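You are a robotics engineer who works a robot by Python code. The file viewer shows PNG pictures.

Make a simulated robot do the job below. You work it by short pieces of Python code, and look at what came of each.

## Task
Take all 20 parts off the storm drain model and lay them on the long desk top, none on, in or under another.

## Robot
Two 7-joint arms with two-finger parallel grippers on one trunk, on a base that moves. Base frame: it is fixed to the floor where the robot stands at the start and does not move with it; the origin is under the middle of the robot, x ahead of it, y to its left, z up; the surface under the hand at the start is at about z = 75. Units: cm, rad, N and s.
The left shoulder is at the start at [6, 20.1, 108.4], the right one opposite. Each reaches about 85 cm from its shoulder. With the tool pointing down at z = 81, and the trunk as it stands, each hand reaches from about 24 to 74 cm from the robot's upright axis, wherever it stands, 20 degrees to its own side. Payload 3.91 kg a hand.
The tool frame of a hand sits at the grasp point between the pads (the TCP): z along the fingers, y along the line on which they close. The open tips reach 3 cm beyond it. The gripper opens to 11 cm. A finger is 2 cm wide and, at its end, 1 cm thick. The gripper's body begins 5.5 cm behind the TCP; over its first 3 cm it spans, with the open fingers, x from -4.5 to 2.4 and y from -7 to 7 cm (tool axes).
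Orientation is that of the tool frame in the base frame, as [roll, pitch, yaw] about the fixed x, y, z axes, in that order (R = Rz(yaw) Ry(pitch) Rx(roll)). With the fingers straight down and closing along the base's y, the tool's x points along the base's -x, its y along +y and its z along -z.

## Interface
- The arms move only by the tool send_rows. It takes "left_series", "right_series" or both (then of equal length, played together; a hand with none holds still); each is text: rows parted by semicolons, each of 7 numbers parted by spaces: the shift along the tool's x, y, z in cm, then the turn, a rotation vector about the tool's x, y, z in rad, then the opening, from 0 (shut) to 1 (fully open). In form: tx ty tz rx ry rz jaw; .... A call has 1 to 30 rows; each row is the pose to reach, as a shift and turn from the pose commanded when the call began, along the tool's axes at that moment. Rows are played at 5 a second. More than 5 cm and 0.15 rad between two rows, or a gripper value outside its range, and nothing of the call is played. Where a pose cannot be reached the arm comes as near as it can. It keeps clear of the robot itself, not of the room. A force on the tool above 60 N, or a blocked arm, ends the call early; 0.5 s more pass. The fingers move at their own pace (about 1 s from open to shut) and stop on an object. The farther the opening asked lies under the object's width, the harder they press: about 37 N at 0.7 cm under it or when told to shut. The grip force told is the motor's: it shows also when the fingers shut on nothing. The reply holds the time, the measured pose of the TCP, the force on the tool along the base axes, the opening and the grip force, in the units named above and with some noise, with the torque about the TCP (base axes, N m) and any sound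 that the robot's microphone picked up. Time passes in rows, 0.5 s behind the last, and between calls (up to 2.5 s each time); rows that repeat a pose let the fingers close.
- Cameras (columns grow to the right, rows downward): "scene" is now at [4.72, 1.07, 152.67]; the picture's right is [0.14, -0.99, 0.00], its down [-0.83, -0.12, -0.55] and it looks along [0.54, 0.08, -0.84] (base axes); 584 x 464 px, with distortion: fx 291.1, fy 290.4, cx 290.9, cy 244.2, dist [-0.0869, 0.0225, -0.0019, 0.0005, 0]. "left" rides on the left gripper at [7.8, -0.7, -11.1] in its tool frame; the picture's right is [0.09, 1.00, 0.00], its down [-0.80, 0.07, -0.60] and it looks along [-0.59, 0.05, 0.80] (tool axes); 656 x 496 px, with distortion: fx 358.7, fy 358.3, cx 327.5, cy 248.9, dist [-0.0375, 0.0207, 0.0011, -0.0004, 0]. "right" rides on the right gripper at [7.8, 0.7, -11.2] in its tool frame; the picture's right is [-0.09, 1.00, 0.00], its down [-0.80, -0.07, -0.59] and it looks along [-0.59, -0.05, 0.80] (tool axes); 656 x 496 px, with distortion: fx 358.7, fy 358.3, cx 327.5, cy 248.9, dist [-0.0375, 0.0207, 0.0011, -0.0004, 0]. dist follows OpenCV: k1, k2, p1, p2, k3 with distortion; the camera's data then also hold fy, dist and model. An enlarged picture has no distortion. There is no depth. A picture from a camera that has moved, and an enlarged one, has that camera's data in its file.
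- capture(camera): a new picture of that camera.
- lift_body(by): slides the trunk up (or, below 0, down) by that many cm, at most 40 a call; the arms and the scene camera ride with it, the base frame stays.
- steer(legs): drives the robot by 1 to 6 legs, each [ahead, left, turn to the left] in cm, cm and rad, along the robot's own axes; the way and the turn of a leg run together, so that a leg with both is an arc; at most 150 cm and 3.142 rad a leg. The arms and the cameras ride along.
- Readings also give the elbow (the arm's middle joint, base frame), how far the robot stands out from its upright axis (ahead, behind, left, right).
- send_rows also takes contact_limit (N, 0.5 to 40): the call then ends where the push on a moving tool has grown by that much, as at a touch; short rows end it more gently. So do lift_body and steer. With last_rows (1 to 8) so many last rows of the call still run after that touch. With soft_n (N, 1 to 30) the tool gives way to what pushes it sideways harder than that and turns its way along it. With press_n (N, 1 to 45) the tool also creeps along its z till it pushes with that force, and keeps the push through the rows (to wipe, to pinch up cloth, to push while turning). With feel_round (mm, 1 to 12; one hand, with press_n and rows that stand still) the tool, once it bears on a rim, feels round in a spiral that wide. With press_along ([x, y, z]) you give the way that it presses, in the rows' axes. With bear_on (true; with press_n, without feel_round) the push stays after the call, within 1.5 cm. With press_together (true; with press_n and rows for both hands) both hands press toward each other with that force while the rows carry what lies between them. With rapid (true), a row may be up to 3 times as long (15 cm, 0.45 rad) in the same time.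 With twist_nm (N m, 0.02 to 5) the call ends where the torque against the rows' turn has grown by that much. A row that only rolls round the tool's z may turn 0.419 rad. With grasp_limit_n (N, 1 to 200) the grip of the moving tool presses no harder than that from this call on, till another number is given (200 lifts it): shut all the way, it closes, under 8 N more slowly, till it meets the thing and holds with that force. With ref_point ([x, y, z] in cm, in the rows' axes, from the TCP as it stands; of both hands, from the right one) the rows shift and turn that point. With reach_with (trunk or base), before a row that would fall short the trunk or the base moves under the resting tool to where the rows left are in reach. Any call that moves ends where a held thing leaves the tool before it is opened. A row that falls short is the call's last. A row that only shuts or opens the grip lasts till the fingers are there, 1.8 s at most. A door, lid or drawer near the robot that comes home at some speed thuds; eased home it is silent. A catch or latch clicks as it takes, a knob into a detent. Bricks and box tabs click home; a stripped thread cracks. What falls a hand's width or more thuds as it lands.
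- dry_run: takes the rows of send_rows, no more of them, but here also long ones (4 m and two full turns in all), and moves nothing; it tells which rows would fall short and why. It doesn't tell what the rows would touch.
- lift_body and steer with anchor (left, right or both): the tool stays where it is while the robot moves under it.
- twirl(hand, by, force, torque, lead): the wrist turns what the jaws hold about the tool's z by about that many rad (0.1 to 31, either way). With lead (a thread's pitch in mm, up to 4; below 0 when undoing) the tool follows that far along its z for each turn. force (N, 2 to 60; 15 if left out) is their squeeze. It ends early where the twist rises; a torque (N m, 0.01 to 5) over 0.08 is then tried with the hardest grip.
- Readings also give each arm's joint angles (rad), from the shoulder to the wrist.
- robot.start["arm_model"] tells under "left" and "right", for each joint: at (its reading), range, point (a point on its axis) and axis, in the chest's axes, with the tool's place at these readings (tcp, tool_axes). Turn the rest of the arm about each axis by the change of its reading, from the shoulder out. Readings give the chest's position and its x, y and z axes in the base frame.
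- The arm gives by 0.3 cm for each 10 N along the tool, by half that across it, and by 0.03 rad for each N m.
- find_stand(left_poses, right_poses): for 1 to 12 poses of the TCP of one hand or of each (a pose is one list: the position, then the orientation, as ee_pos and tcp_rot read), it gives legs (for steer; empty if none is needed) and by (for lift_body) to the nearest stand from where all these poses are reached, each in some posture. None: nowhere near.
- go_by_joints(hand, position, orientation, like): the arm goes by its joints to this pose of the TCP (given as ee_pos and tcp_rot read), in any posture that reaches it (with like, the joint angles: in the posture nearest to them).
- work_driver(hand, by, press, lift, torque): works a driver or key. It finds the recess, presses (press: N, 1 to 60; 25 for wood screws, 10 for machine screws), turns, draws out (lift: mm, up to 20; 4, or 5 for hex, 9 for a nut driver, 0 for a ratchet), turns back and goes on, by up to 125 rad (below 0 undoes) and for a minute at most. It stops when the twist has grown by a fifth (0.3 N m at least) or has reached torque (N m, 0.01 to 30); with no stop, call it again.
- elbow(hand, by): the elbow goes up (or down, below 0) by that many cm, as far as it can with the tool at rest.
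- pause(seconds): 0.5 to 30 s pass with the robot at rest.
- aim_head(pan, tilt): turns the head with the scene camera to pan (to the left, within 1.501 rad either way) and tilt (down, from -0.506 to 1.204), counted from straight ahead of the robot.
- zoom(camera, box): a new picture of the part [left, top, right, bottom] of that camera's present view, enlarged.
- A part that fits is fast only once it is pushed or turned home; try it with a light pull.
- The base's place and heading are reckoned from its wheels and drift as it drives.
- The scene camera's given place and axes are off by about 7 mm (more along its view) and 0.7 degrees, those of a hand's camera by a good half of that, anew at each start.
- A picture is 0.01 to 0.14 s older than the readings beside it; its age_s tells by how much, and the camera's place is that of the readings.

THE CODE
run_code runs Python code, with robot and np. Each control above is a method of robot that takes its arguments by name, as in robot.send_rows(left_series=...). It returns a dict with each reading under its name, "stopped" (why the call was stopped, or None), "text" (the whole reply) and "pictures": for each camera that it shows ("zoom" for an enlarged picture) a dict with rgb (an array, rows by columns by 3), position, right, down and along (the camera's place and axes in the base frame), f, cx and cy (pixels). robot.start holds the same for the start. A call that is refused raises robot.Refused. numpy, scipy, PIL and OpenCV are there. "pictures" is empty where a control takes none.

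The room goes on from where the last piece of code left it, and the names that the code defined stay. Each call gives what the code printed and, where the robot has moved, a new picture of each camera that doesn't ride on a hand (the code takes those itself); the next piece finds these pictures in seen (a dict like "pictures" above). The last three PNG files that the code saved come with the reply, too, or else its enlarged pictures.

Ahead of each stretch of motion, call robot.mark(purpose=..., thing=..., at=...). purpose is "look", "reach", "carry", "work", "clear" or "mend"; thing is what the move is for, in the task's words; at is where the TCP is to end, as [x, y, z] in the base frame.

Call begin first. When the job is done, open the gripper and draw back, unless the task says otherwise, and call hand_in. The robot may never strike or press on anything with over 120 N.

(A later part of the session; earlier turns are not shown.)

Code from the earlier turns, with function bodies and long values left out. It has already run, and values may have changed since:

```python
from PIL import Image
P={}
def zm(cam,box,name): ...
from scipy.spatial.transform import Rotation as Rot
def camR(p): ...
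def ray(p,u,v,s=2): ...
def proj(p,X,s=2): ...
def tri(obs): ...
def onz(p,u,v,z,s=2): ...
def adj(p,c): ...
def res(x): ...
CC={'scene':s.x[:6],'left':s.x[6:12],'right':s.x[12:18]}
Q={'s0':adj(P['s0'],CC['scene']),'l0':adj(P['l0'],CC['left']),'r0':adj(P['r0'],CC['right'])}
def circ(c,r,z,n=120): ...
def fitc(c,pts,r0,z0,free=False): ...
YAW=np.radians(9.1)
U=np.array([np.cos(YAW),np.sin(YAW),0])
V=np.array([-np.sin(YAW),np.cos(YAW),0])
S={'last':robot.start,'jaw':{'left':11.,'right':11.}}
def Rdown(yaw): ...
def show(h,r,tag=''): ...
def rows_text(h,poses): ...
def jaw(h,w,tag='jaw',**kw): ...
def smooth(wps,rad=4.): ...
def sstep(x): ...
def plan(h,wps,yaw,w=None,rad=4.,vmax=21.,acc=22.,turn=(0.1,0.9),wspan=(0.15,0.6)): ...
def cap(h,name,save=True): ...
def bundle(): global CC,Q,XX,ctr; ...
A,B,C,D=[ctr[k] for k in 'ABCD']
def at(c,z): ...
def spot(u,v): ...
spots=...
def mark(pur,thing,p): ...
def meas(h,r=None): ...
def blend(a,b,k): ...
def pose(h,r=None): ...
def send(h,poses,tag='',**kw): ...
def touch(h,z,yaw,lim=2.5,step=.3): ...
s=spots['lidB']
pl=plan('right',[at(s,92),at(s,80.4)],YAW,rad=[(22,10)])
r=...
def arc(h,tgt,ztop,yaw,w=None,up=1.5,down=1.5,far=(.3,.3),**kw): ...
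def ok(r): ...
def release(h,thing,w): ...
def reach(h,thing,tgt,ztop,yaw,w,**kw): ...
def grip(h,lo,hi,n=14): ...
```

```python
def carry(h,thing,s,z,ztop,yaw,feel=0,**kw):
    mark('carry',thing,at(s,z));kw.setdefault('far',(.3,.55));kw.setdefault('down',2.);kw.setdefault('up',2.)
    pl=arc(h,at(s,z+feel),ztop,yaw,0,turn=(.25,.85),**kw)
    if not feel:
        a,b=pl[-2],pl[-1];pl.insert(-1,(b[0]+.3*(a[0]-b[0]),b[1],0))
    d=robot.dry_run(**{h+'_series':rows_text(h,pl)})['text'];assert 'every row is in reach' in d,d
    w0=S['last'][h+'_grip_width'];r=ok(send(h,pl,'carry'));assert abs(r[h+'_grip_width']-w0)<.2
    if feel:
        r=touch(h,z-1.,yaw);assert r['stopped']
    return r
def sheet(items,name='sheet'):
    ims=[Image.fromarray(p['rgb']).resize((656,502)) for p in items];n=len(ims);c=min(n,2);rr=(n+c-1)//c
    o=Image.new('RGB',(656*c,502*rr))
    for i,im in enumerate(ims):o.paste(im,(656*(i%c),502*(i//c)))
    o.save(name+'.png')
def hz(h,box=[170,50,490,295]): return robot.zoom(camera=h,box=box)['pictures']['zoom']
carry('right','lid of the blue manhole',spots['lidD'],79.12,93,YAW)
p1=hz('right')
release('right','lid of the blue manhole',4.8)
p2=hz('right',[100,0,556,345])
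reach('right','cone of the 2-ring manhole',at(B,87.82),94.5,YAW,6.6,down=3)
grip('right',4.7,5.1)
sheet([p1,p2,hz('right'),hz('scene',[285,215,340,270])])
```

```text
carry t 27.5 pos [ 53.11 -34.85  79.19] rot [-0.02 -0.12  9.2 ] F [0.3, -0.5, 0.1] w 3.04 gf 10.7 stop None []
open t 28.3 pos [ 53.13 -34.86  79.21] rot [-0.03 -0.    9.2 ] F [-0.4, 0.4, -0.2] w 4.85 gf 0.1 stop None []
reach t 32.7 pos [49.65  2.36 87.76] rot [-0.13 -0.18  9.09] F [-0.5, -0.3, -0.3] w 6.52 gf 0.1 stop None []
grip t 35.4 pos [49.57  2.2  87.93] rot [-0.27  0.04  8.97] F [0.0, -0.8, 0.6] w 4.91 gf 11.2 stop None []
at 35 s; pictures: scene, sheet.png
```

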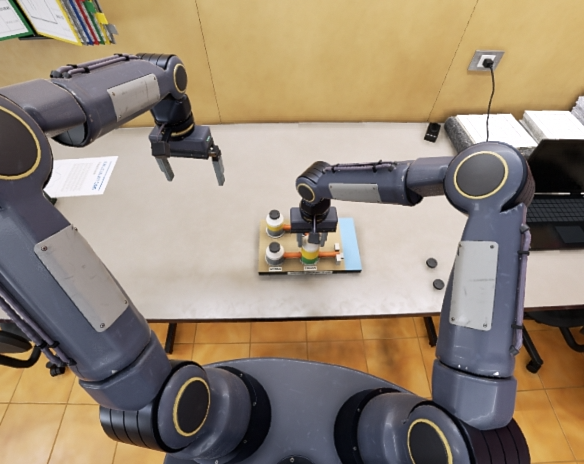

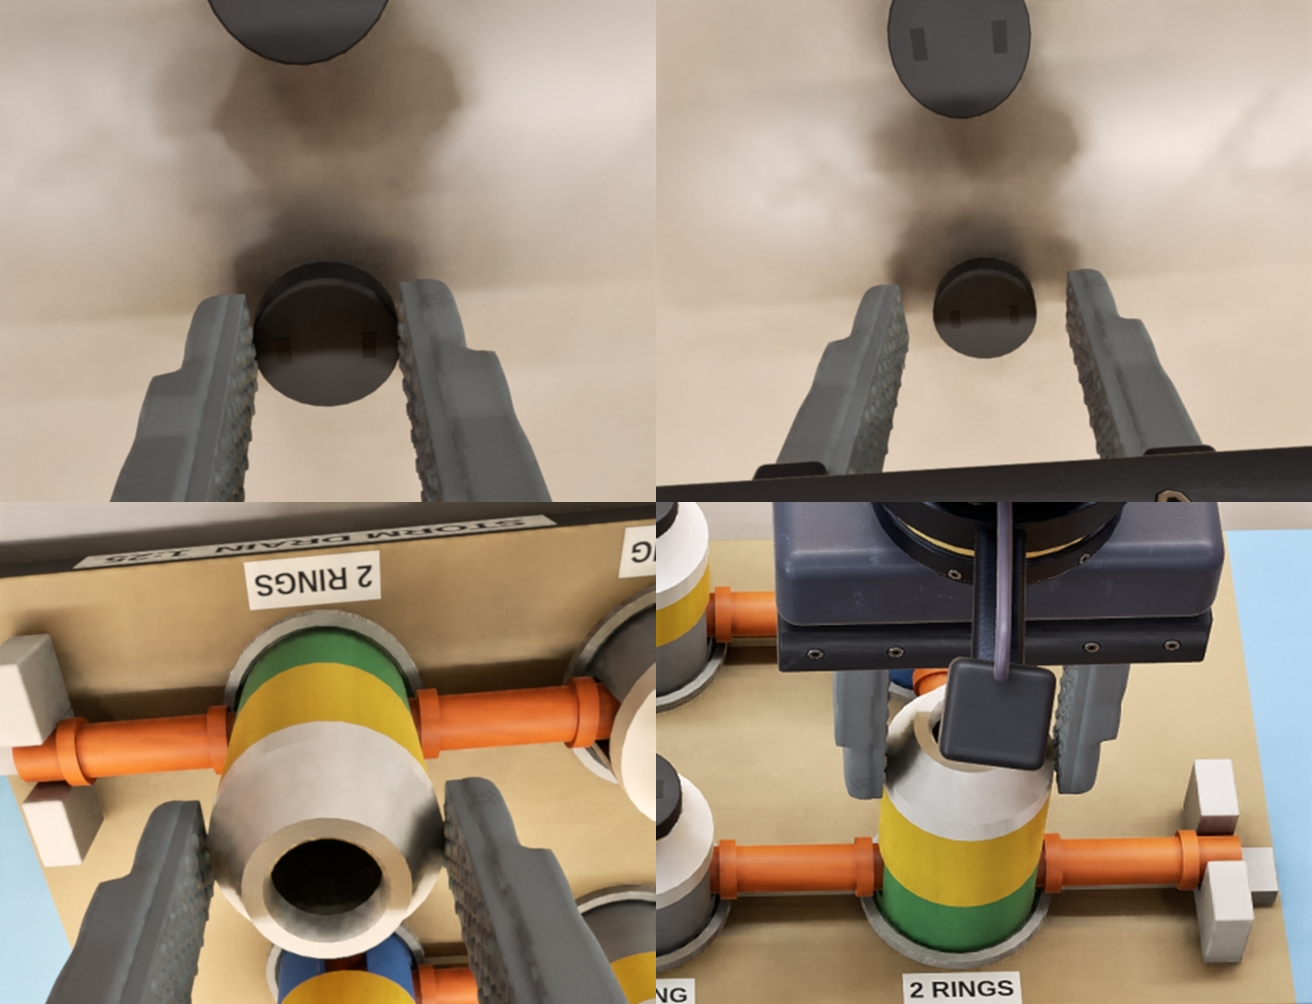

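```python
mark('carry','cone of the 2-ring manhole',at(spots['coneB'],79.1))
ok(send('right',plan('right',[at(B,91.3)],YAW,acc=14)))
sheet([hz('right'),hz('scene',[285,215,340,270]),hz('left',[0,0,160,125])])
```

```text
t 37.6 pos [49.6   2.12 91.28] rot [-0.02 -0.23  8.97] F [0.5, 0.0, -1.2] w 4.91 gf 11.7 stop None []
at 38 s; pictures: scene, sheet.png
```

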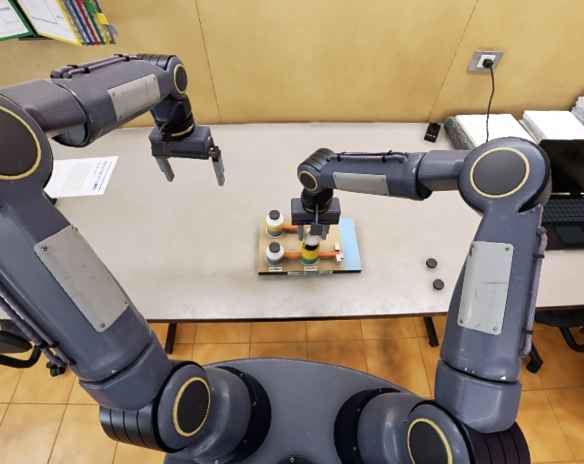

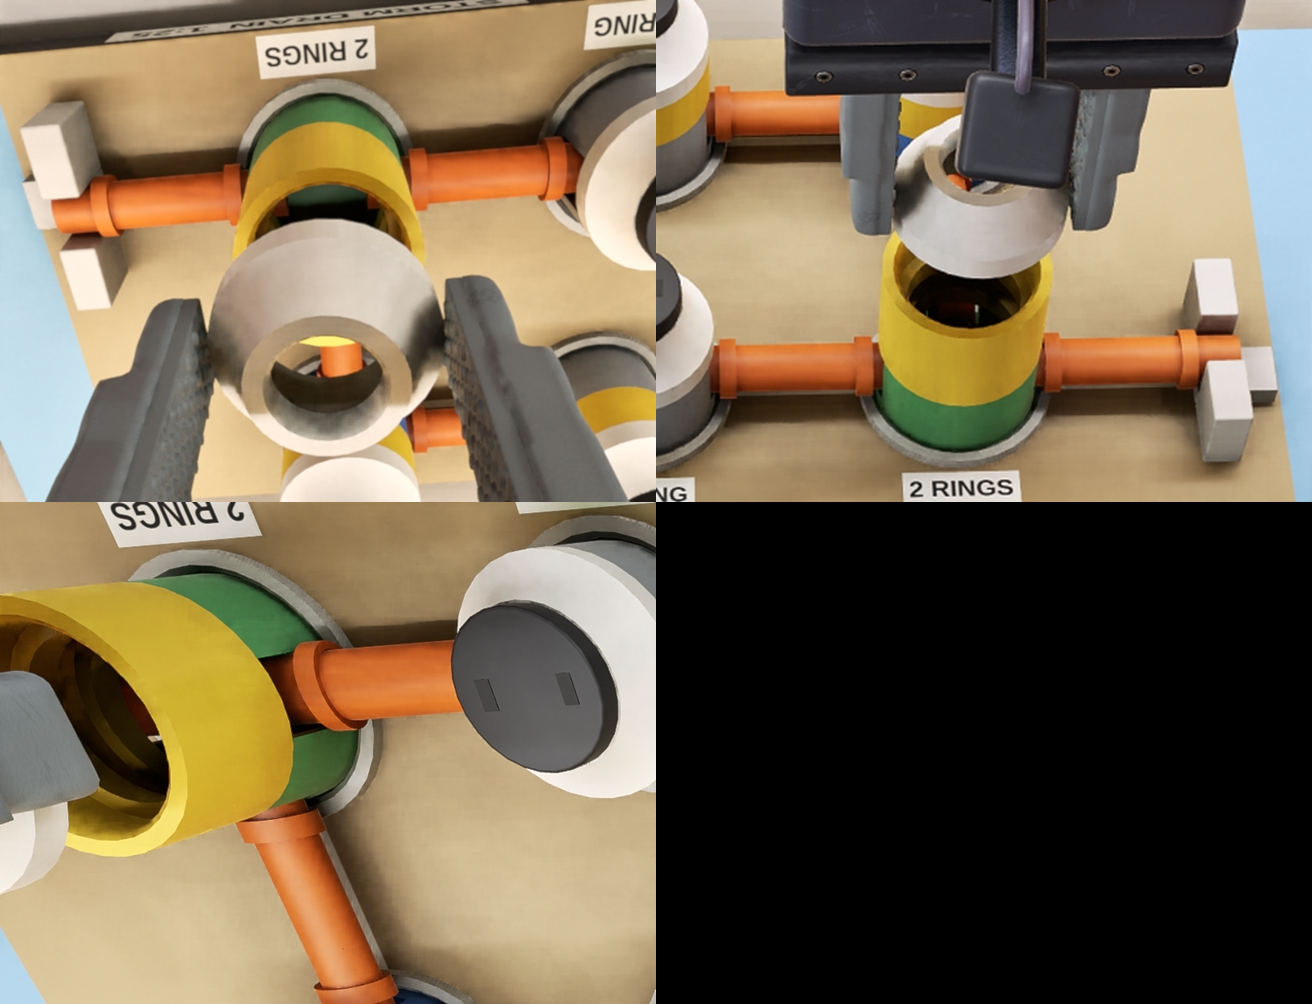

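```python
s=spots['coneB']
pl=plan('right',[at(s,91),at(s,80.1)],YAW,rad=[(22,9)])
print(robot.dry_run(right_series=rows_text('right',pl))['text'])
ok(send('right',pl,'carry'))
r=touch('right',78.0,YAW);assert r['stopped'] and 78.7<r['right_ee_pos'][2]<79.6
p1=hz('right')
release('right','cone of the 2-ring manhole',6.6)
p2=hz('right',[100,0,556,345])
reach('right','cone of the blue manhole',at(D,85.8),92.3,YAW,6.6,down=3,up=3)
grip('right',4.7,5.1)
sheet([p1,p2,hz('right'),hz('scene',[285,195,340,250])])
```

```text
every row is in reach
carry t 41.5 pos [ 60.09 -33.75  80.11] rot [-0.28  0.15  9.09] F [-0.7, 0.5, -0.4] w 4.91 gf 10.4 stop None []
touch t 43.2 pos [ 60.06 -33.8   78.88] rot [-0.28  0.15  9.09] F [0.8, 0.6, 0.0] w 4.91 gf 11.3 stop stopped in row 6 (right hand): the force on the tool changed by as much as was asked; the commanded pose now lies on the row's line, as far along as the tool got []
open t 43.9 pos [ 60.09 -33.75  78.86] rot [-0.17  0.27  9.09] F [0.7, -0.9, 0.1] w 6.62 gf 0.1 stop None []
reach t 48.1 pos [59.44  3.85 85.88] rot [0.02 0.12 9.03] F [-0.2, 0.6, -0.3] w 6.62 gf 0.1 stop None []
grip t 50.4 pos [59.43  3.71 86.03] rot [ 0.4  -0.2   9.14] F [-0.3, -0.9, 2.3] w 4.91 gf 11.4 stop None []
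at 50 s; pictures: scene, sheet.png
```

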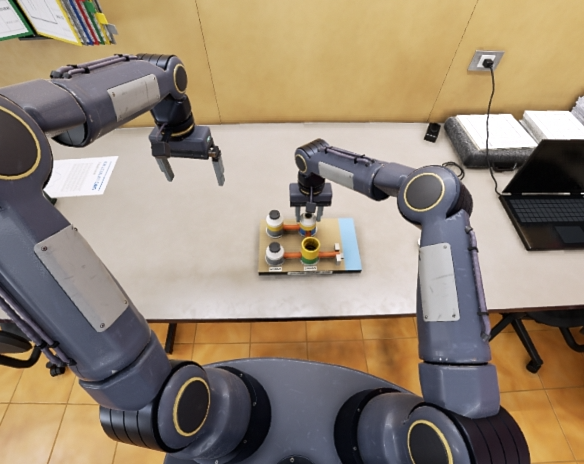

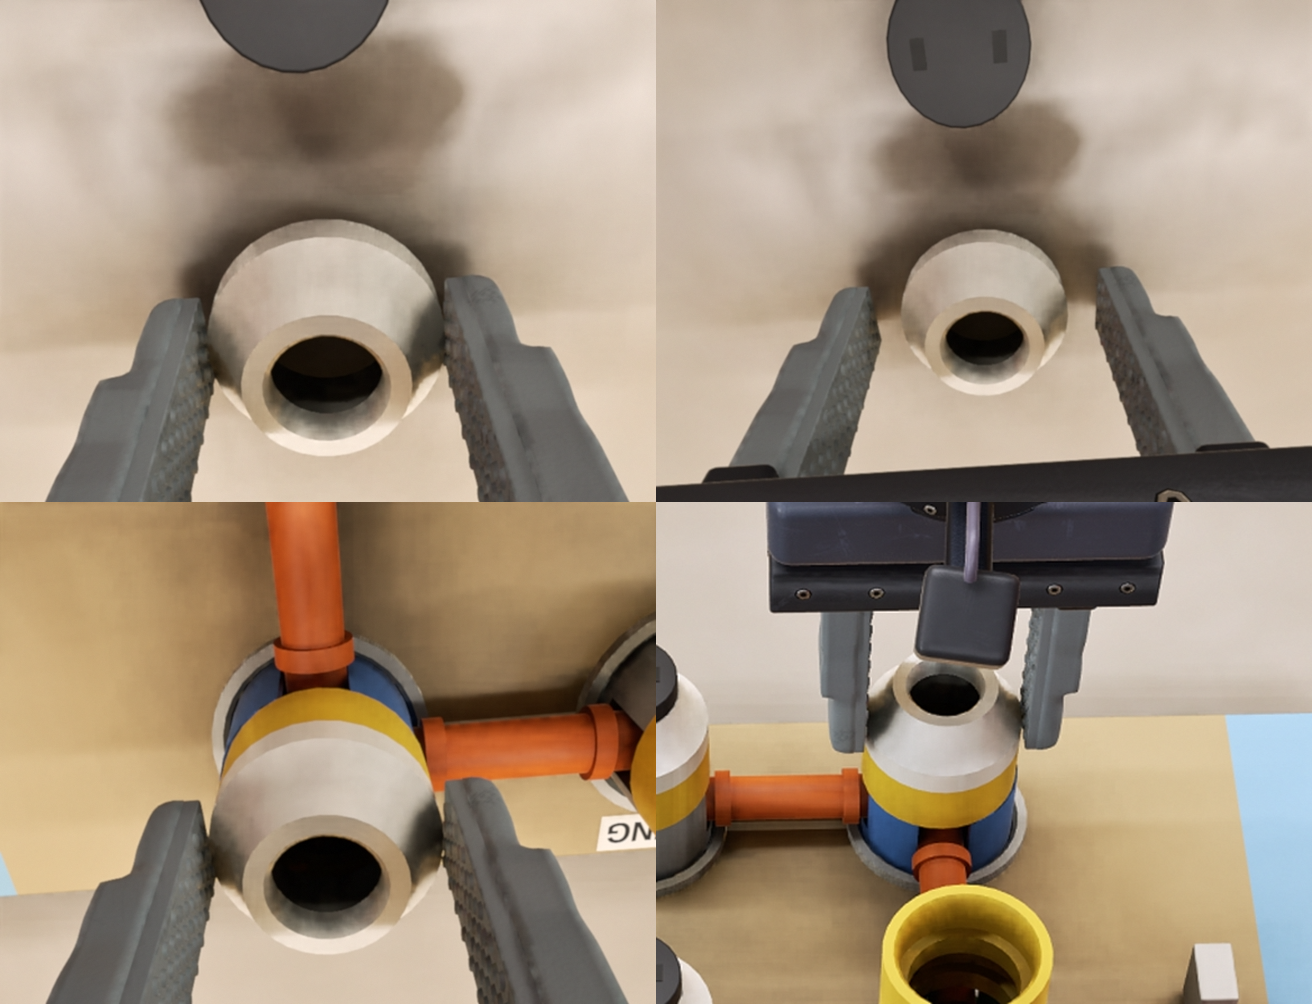

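```python
carry('right','cone of the blue manhole',spots['coneD'],78.88,90.5,YAW,down=2.5)
p1=hz('right')
release('right','cone of the blue manhole',6.6)
p2=hz('right',[100,0,556,345])
reach('right','upper ring of the 2-ring manhole',at(B,86.4),92.,YAW,6.6,down=2.5,up=3)
grip('right',4.7,5.1)
sheet([p1,p2,hz('right'),hz('scene',[280,205,350,275])])
```

```text
carry t 54.5 pos [ 65.68 -24.82  79.23] rot [-0.07 -0.29  9.09] F [-0.8, -1.1, 3.7] w 4.91 gf 11.2 stop None []
open t 55.7 pos [ 65.68 -24.79  79.24] rot [ 0.1  -0.16  9.2 ] F [-0.6, -0.5, -0.3] w 6.63 gf 0.0 stop None []
reach t 59.7 pos [49.78  2.19 86.4 ] rot [-0.01 -0.29  9.2 ] F [0.5, -0.4, -0.1] w 6.63 gf 0.1 stop None []
grip t 61.8 pos [49.76  2.21 86.41] rot [ 0.22 -0.21  9.03] F [-0.1, -0.2, 2.0] w 4.96 gf 11.6 stop None []
at 62 s; pictures: scene, sheet.png
```

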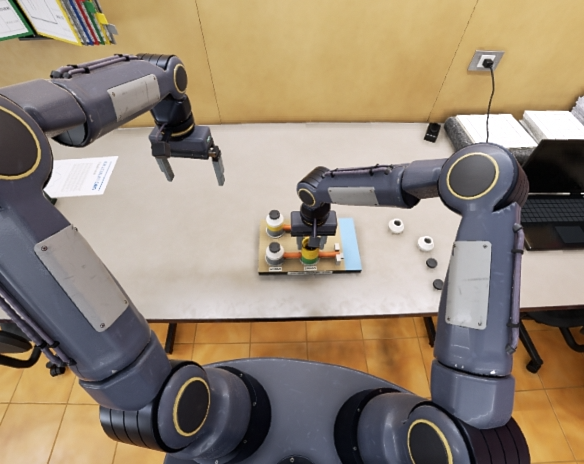

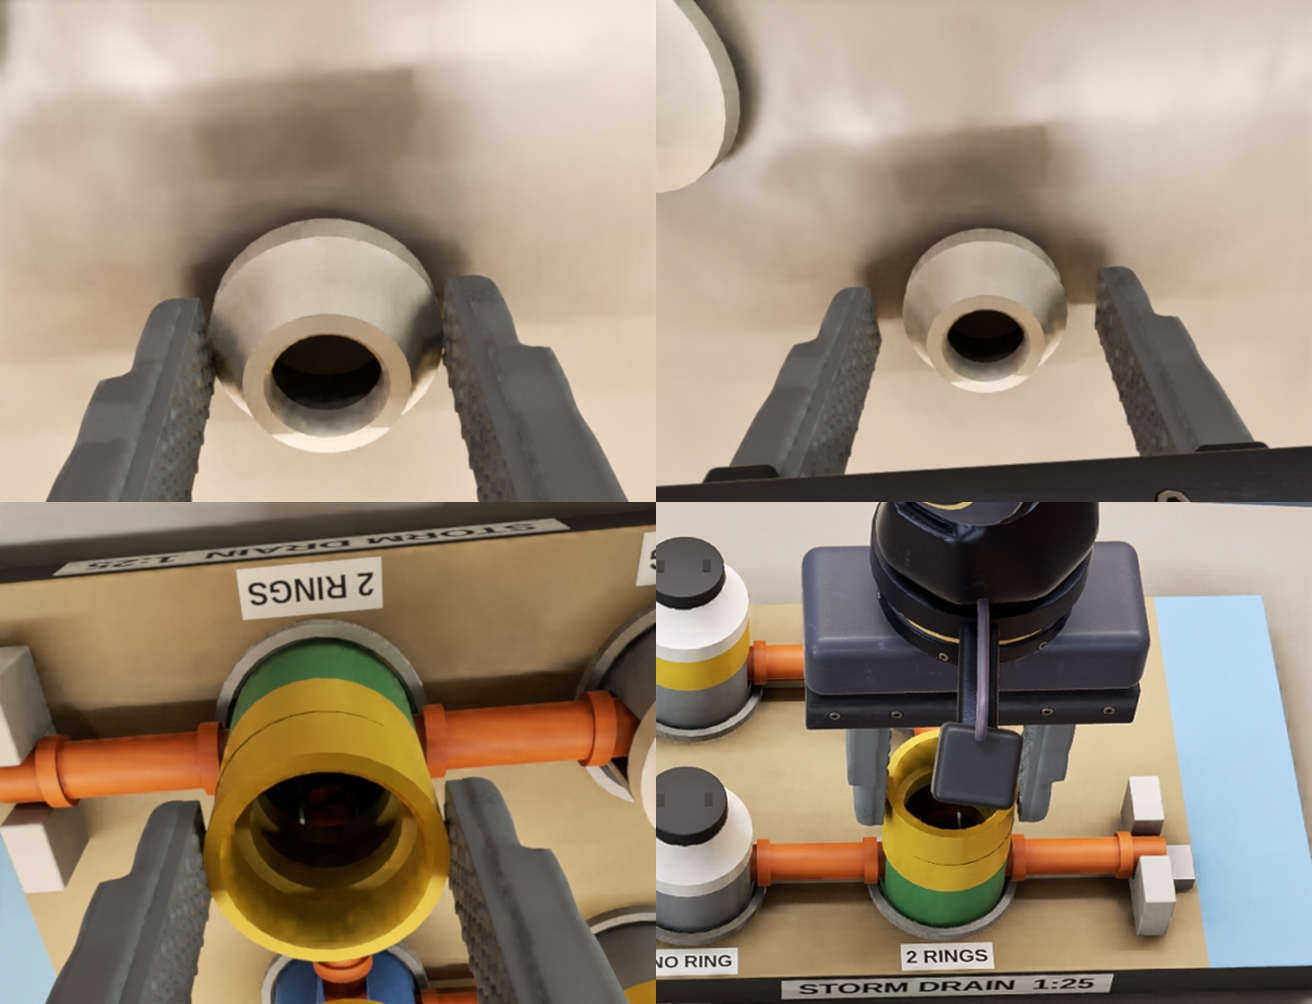

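```python
r=carry('right','upper ring of the 2-ring manhole',spots['ringB2'],79.5,90.8,YAW,feel=.8,down=2.)
assert 79.1<r['right_ee_pos'][2]<80.0
p1=hz('right')
release('right','upper ring of the 2-ring manhole',6.6)
p2=hz('right',[100,0,556,345])
reach('right','ring of the blue manhole',at(D,84.35),90.,YAW,6.6,down=2.5,up=3,far=(.45,.25))
grip('right',4.7,5.1)
sheet([p1,p2,hz('right'),hz('scene',[280,200,350,270])])
```

```text
carry t 65.3 pos [ 58.66 -25.73  80.14] rot [ 0.21 -0.04  9.14] F [0.0, 0.4, 0.5] w 4.96 gf 10.7 stop None []
touch t 66.8 pos [ 58.8  -25.79  79.38] rot [0.14 0.07 9.2 ] F [-0.1, -0.5, 0.2] w 4.96 gf 11.2 stop stopped in row 5 (right hand): the force on the tool changed by as much as was asked; the commanded pose now lies on the row's line, as far along as the tool got []
open t 67.5 pos [ 58.79 -25.81  79.4 ] rot [0.13 0.18 9.2 ] F [-0.4, 0.2, 0.4] w 6.64 gf 0.0 stop None []
reach t 70.9 pos [59.42  3.74 84.36] rot [0.13 0.18 9.09] F [-1.1, 0.3, -0.2] w 6.64 gf 0.0 stop None []
grip t 73.4 pos [59.42  3.76 84.3 ] rot [ 0.04 -0.17  9.14] F [0.3, -0.1, -1.6] w 4.95 gf 11.7 stop None []
at 73 s; pictures: scene, sheet.png
```

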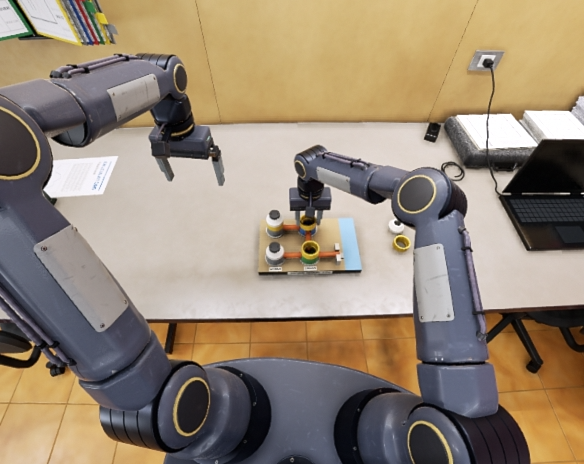

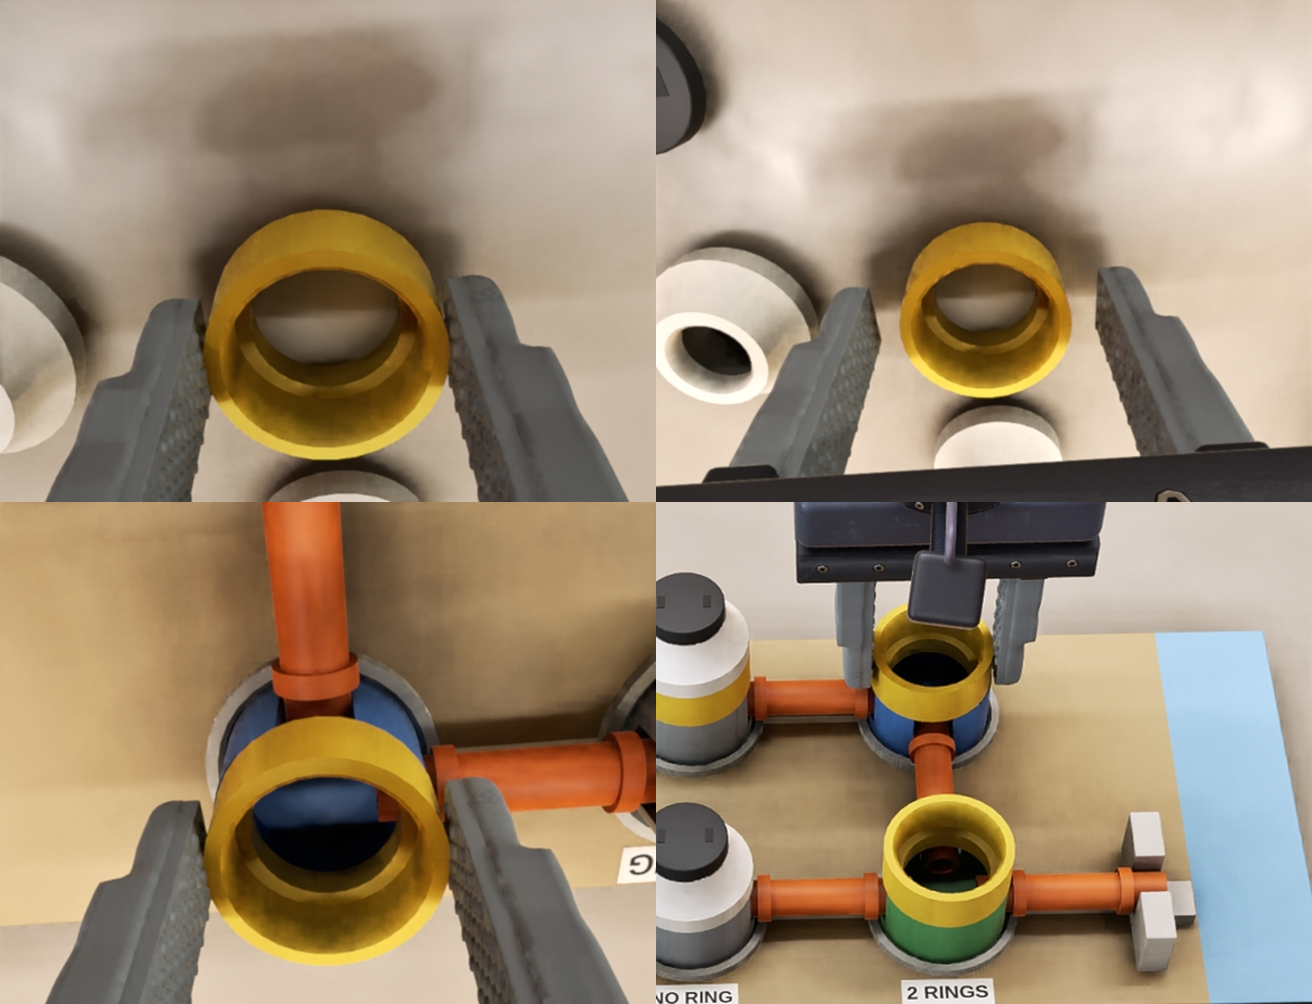

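```python
r=carry('right','ring of the blue manhole',spots['ringD'],79.35,89,YAW,down=2.,far=(.3,.45))
release('right','ring of the blue manhole',6.6)
p1=hz('right',[100,0,556,345])
reach('right','lower ring of the 2-ring manhole',at(B,84.38),90.,YAW,6.6,down=2.5,up=3,far=(.45,.25))
grip('right',4.7,5.1)
p2=hz('right')
r=carry('right','lower ring of the 2-ring manhole',spots['ringB1'],79.38,89,YAW,down=2.,far=(.3,.45))
sheet([p1,p2,hz('right',[100,0,556,345]),hz('left',[0,0,255,195])])
zm('scene',[255,200,355,280],'s3')
```

```text
carry t 77.6 pos [ 51.74 -26.88  79.47] rot [0.07 0.24 9.2 ] F [-0.4, -0.8, 0.8] w 4.95 gf 11.1 stop None []
open t 78.6 pos [ 51.7  -26.75  79.55] rot [0.07 0.24 9.2 ] F [-0.4, 0.0, 0.1] w 6.65 gf 0.1 stop None []
reach t 82.6 pos [49.5   2.4  84.44] rot [-0.02 -0.12  9.09] F [-0.2, 0.2, 0.5] w 6.65 gf 0.0 stop None []
grip t 84.8 pos [49.55  2.12 84.45] rot [-0.32  0.03  9.2 ] F [0.0, 0.3, -0.1] w 4.91 gf 11.5 stop None []
carry t 88.4 pos [ 44.74 -28.04  79.4 ] rot [-0.22  0.16  8.92] F [-1.1, 1.0, 7.1] w 4.91 gf 11.0 stop None []
s3 {'position': array([  4.69,   1.06, 152.66]), 'right': array([ 0.14, -0.99, -0.  ]), 'down': array([-0.83, -0.12, -0.55]), 'along': array([ 0.54,  0.08, -0.84]), 'f': 1668.6, 'cx': 210.4, 'cy': 255.0, 'age_s': 0.113} (462, 584, 3)
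at 88 s; pictures: scene, sheet.png, s3.png
```

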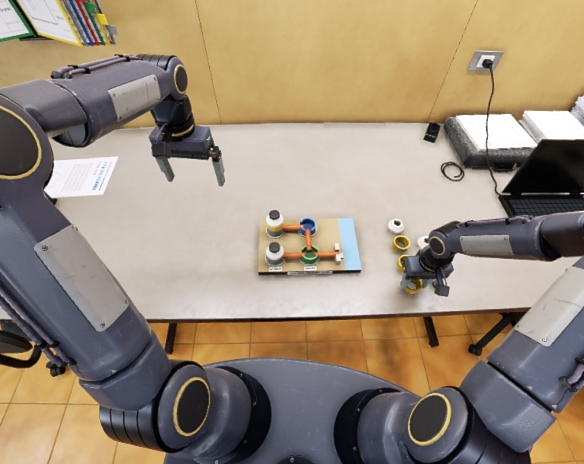

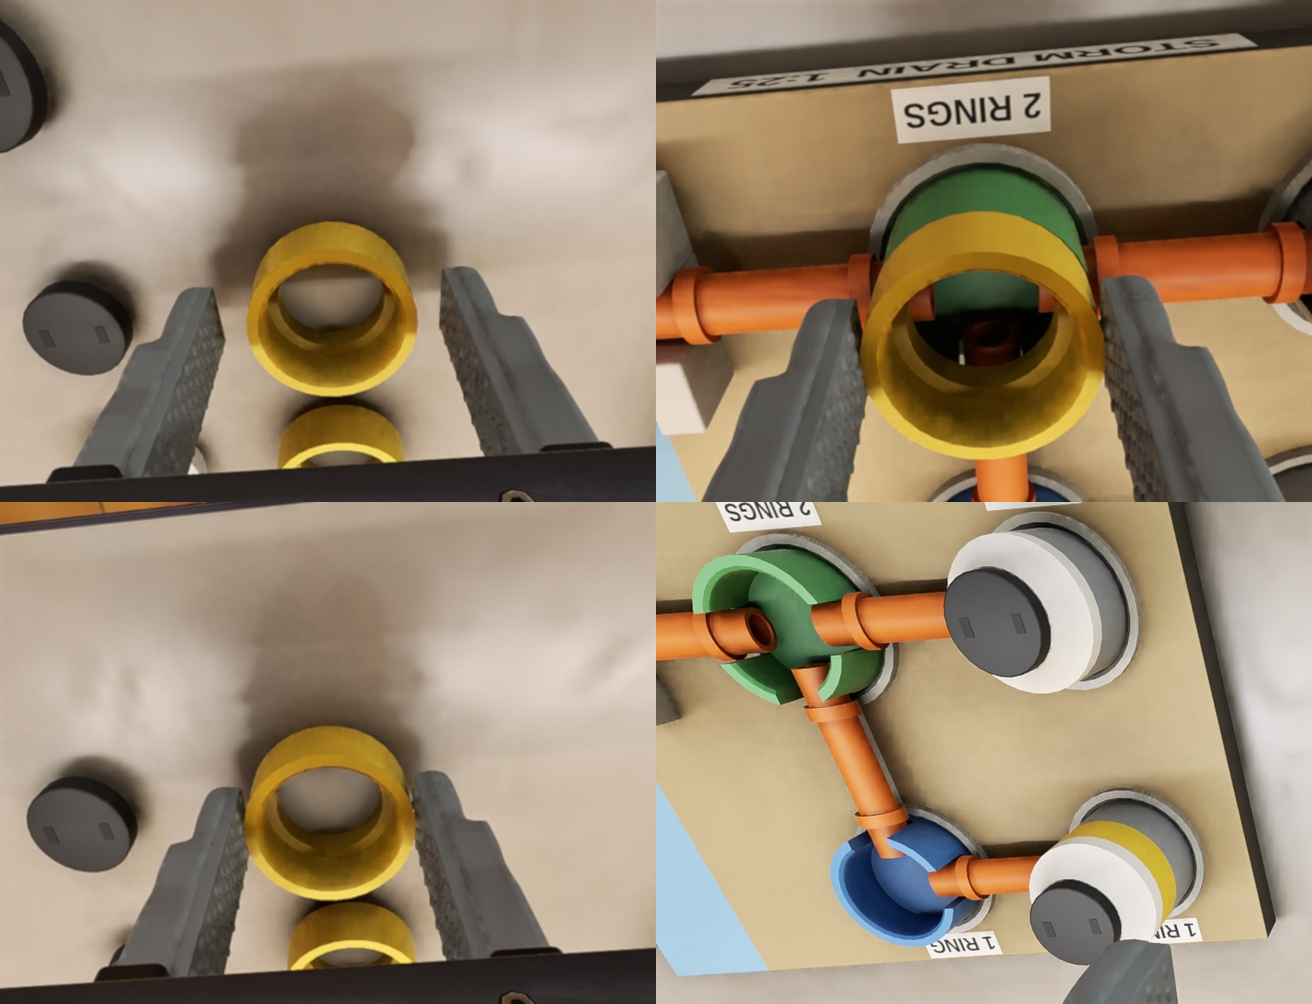

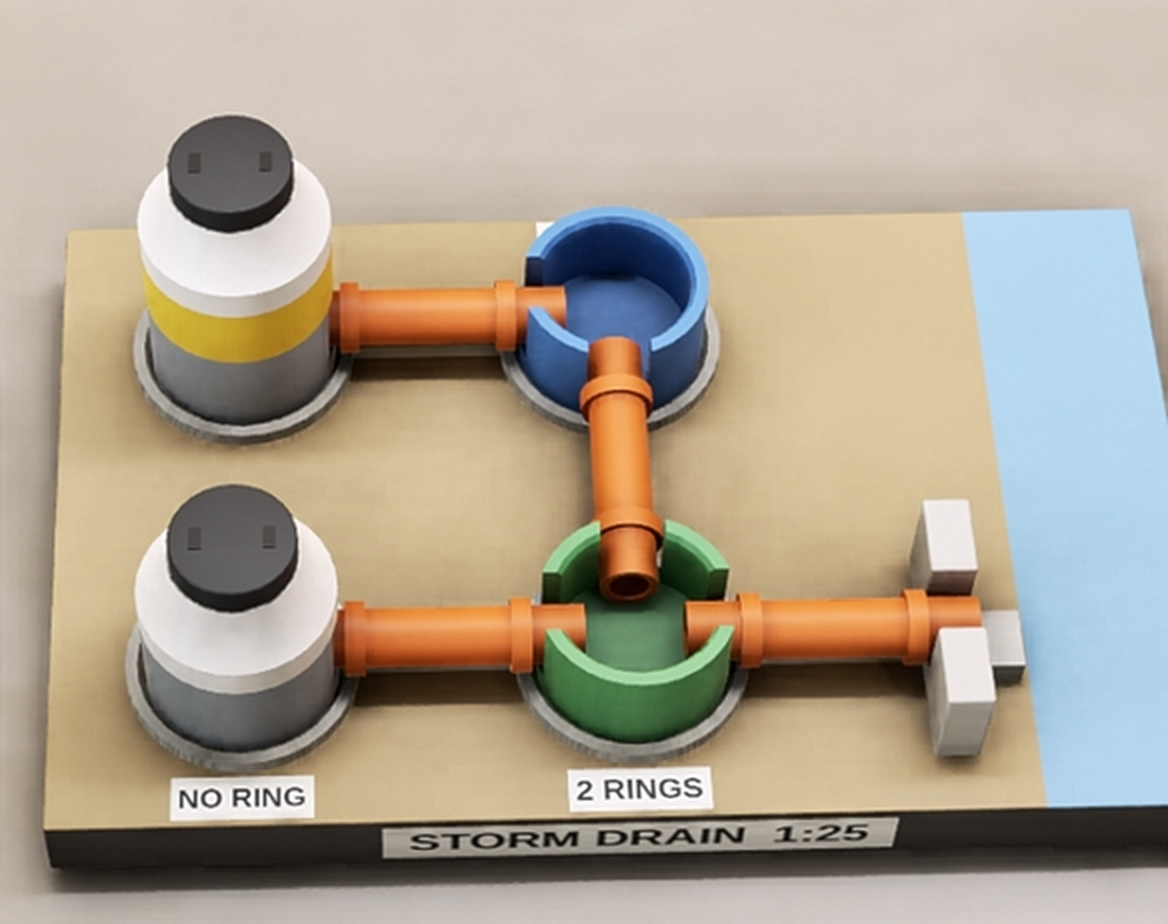

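```python
Q['s3']=adj(P['s3'],CC['scene'])
cs={'BAb':tri([(Q['s0'],(521,633)),(Q['l0'],(417,239)),(Q['r1z'],(576,264))])[0],
'CDd':tri([(Q['s0'],(506,316)),(Q['l0'],(629,749)),(Q['r1z'],(579,712))])[0],
'ABa':tri([(Q['s0'],(353,637)),(Q['r0'],(873,352)),(Q['r1z'],(806,246))])[0],
'Ob':tri([(Q['s0'],(752,628)),(Q['r0'],(424,458)),(Q['r1z'],(253,290))])[0],
'Of':tri([(Q['s0'],(915,625)),(Q['r0'],(248,500)),(Q['r1z'],(30,311))])[0],
'CDc':tri([(Q['s0'],(349,319)),(Q['r0'],(843,736))])[0]}
print(cs)
q=Q['s0']
for n,a,b in [('BD',(617,401),(627,536)),('O',(748,629),(915,627)),('AB',(353,638),(521,634)),('CD',(349,317),(505,315))]:
    pa,pb=onz(q,*a,79.65),onz(q,*b,79.65);print(n,(pa+pb)/2,np.degrees(np.arctan2(*(pa-pb)[1::-1])))
print((B+D)/2,B-5*V,(A+B)/2,(C+D)/2)
spots.update({'pipeBD':spot(14.5,-31),'pipeO':spot(5.3,-31),'baseD':spot(-2.8,-31),'baseB':spot(-9.8,-31)})
release('right','lower ring of the 2-ring manhole',6.6)
pBD=at((B+D)/2,81.85)
mark('reach','pipe between the green and blue bases',pBD)
pl=arc('right',pBD,88.5,YAW,3.4,up=3,down=3,far=(.45,.22),wspan=(.3,.65))
print(robot.dry_run(right_series=rows_text('right',pl))['text'])
ok(send('right',pl,'reach'))
sheet([hz('right'),hz('left',[0,0,255,195])])
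```

```text
{'BAb': array([49.15,  5.04, 79.55]), 'CDd': array([58.98,  6.56, 79.57]), 'ABa': array([48.45,  9.19, 79.65]), 'Ob': array([49.98, -0.74, 79.69]), 'Of': array([50.67, -4.82, 79.63]), 'CDc': array([58.18, 10.7 , 79.78])}
BD [54.41  2.98 79.65] 9.180453215661167
O [50.24 -2.75 79.65] 98.30267459556885
AB [48.71  7.09 79.65] 99.09299856772144
CD [58.62  8.65 79.65] 98.40373928623642
[54.59  2.93 87.15] [50.43 -2.78 88.18] [48.87  7.09 86.16] [58.75  8.65 86.14]
open t 90.4 pos [ 44.92 -27.89  79.4 ] rot [-0.23  0.27  8.92] F [0.0, -0.9, -0.2] w 6.64 gf 0.1 stop None []
every row is in reach
reach t 93.8 pos [54.43  2.96 81.68] rot [0.14 0.13 9.2 ] F [0.1, 1.0, 0.2] w 3.62 gf 0.1 stop None []
at 94 s; pictures: scene, sheet.png
```

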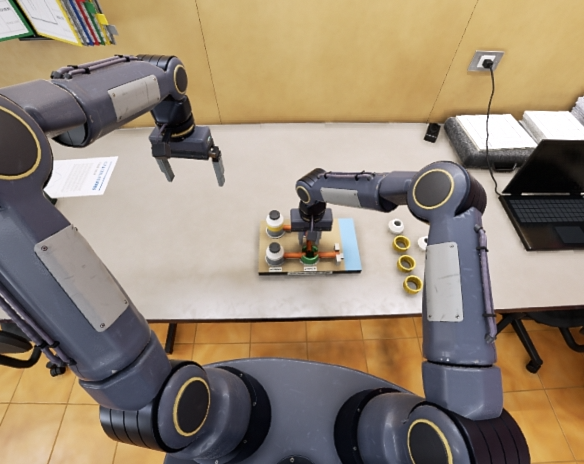

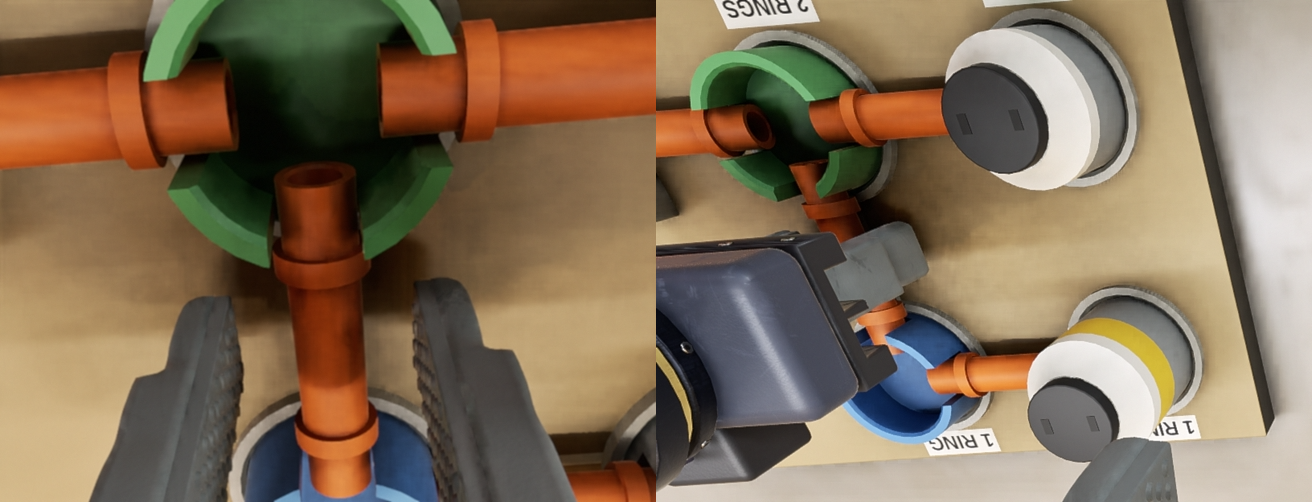

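```python
grip('right',1.2,1.7)
p1=hz('right')
r=carry('right','pipe between the green and blue bases',spots['pipeBD'],78.65,87.5,YAW,feel=.8,up=3,down=2.5,far=(.3,.3))
sheet([p1,hz('right'),hz('left',[0,0,255,195]),hz('right',[0,0,656,496])])
```

```text
grip t 96.2 pos [54.42  2.92 81.73] rot [-0.1   0.05  9.09] F [0.0, 0.7, 1.0] w 1.43 gf 11.1 stop None []
carry t 99.9 pos [ 67.48 -16.29  79.55] rot [-0.07 -0.24  8.97] F [1.2, 0.6, -0.6] w 1.43 gf 11.0 stop None []
touch t 101.5 pos [ 67.5  -16.32  78.73] rot [-0.15 -0.01  8.97] F [0.0, 1.2, -0.6] w 1.43 gf 10.9 stop stopped in row 5 (right hand): the force on the tool changed by as much as was asked; the commanded pose now lies on the row's line, as far along as the tool got []
at 101 s; pictures: scene, sheet.png
```

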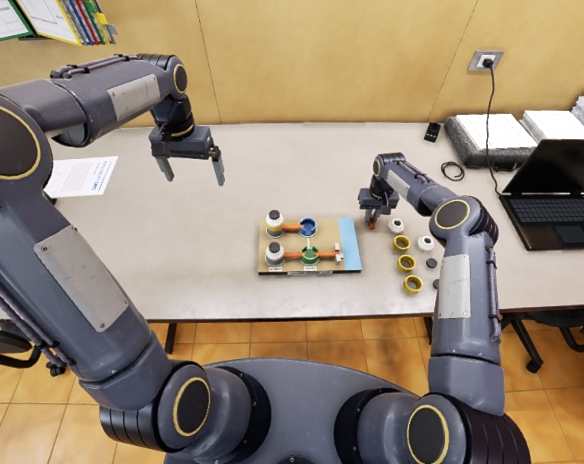

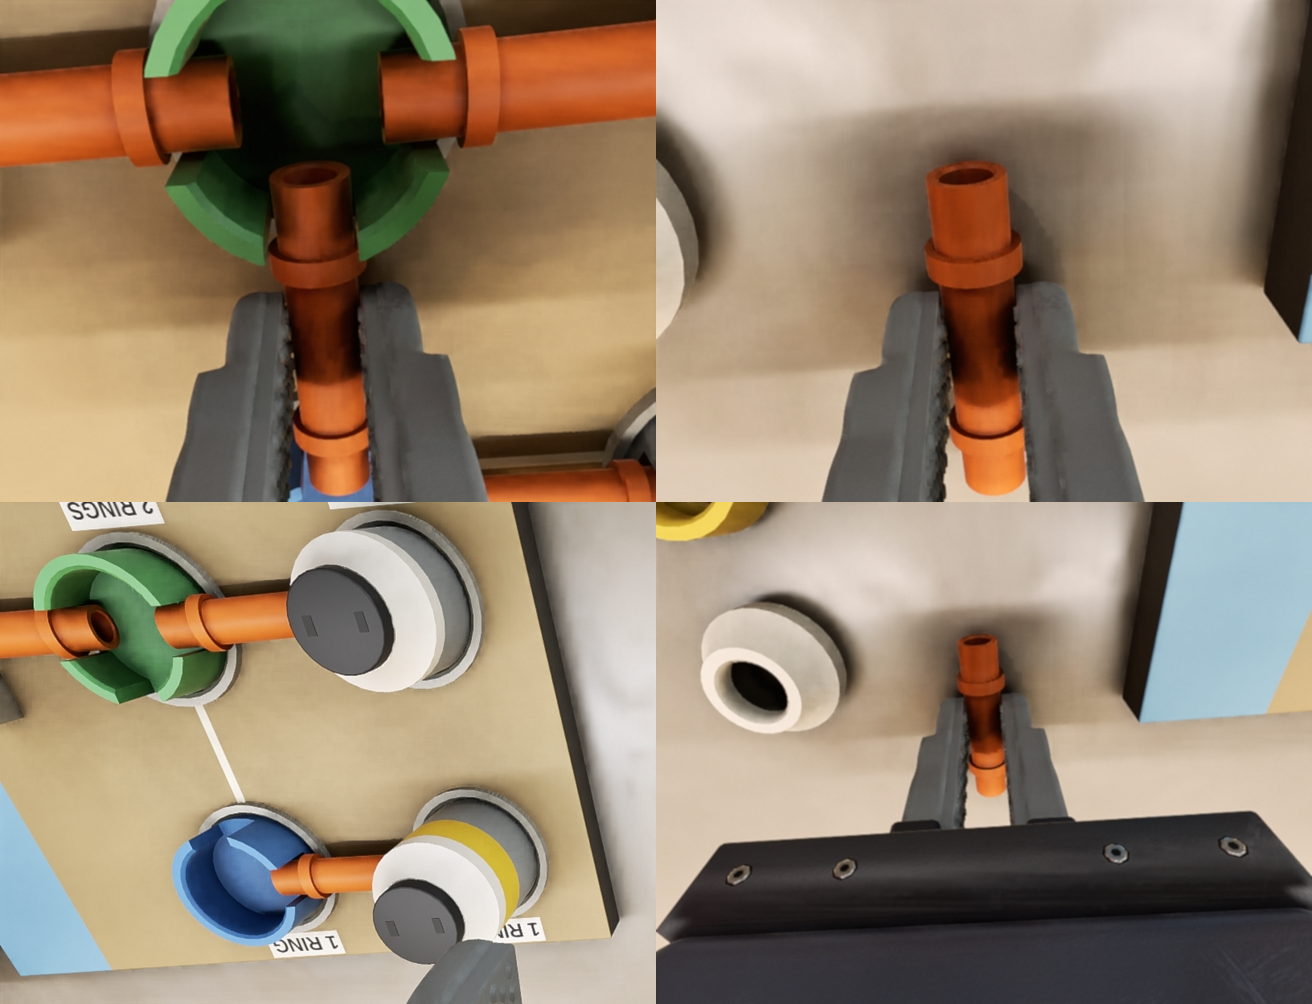

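```python
release('right','pipe between the green and blue bases',3.4)
p1=hz('right')
pO=np.array([50.36,-2.78,81.85]);YO=np.radians(98.8)
reach('right','outfall pipe',pO,87.5,YO,3.4,up=2.5,down=3,far=(.3,.25))
p2=hz('right')
sheet([p1,p2,hz('scene',[300,190,440,300]),hz('right',[0,0,656,496])])
```

```text
open t 102.0 pos [ 67.49 -16.27  78.72] rot [-0.26 -0.08  8.97] F [0.0, -0.7, -0.8] w 3.46 gf 0.0 stop None []
reach t 106.7 pos [50.29 -2.75 81.79] rot [-0.16 -0.09 98.87] F [-1.0, 0.1, 0.2] w 3.46 gf 0.0 stop None []
at 107 s; pictures: scene, sheet.png
```

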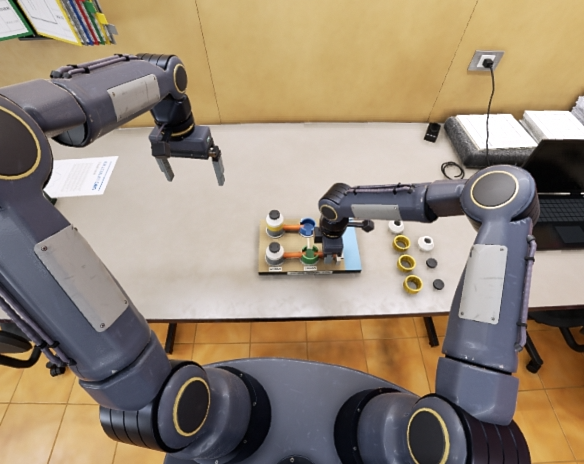

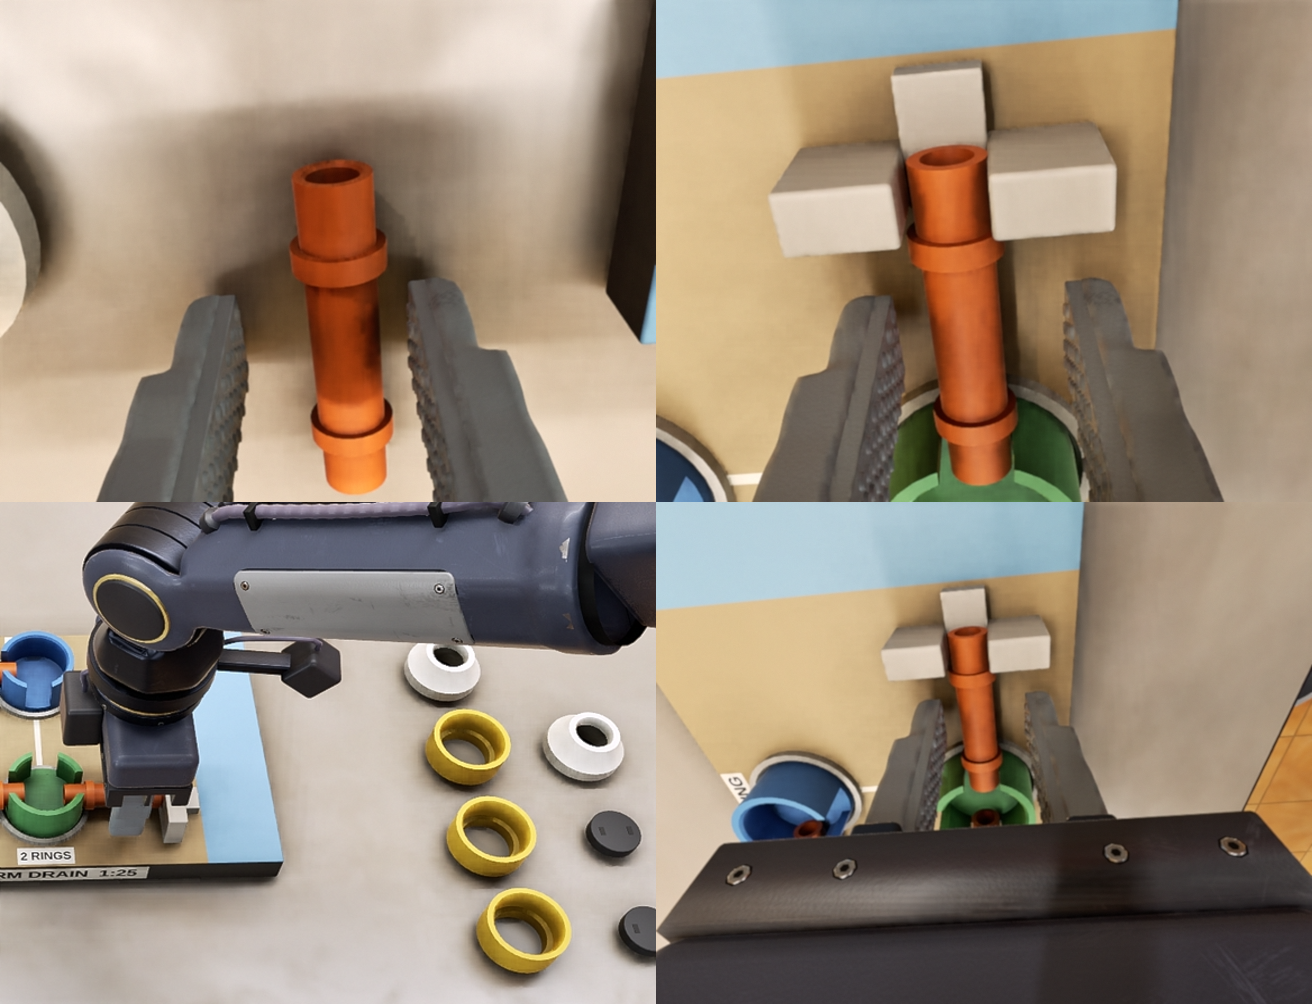

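```python
def grip_at(h,p,yaw,lo,hi,n=14):
    w=S['jaw'][h];r=ok(send(h,[(p,Rdown(yaw),w-.35),(p,Rdown(yaw),0)],'grip',grasp_limit_n=n));assert lo<r[h+'_grip_width']<hi,r[h+'_grip_width']
grip_at('right',pose('right')[0]+.3*U,YO,1.2,1.7)
p1=hz('right')
r=carry('right','outfall pipe',spots['pipeO'],78.65,88,YAW,feel=.7,up=3,down=2.5,far=(.35,.35))
sheet([p1,hz('right'),hz('left',[0,0,255,195]),hz('right',[0,0,656,496])])
```

```text
grip t 109.3 pos [50.58 -2.69 81.89] rot [-0.01 -0.21 98.93] F [1.0, 0.2, 0.7] w 1.39 gf 10.8 stop None []
carry t 114.2 pos [ 58.13 -17.85  79.39] rot [ 0.12 -0.34  9.09] F [0.0, 0.6, -0.1] w 1.39 gf 10.7 stop None []
touch t 115.5 pos [ 58.18 -17.72  78.79] rot [ 0.11 -0.22  9.2 ] F [0.0, -0.6, -0.3] w 1.39 gf 10.9 stop stopped in row 4 (right hand): the force on the tool changed by as much as was asked; the commanded pose now lies on the row's line, as far along as the tool got []
at 116 s; pictures: scene, sheet.png
```

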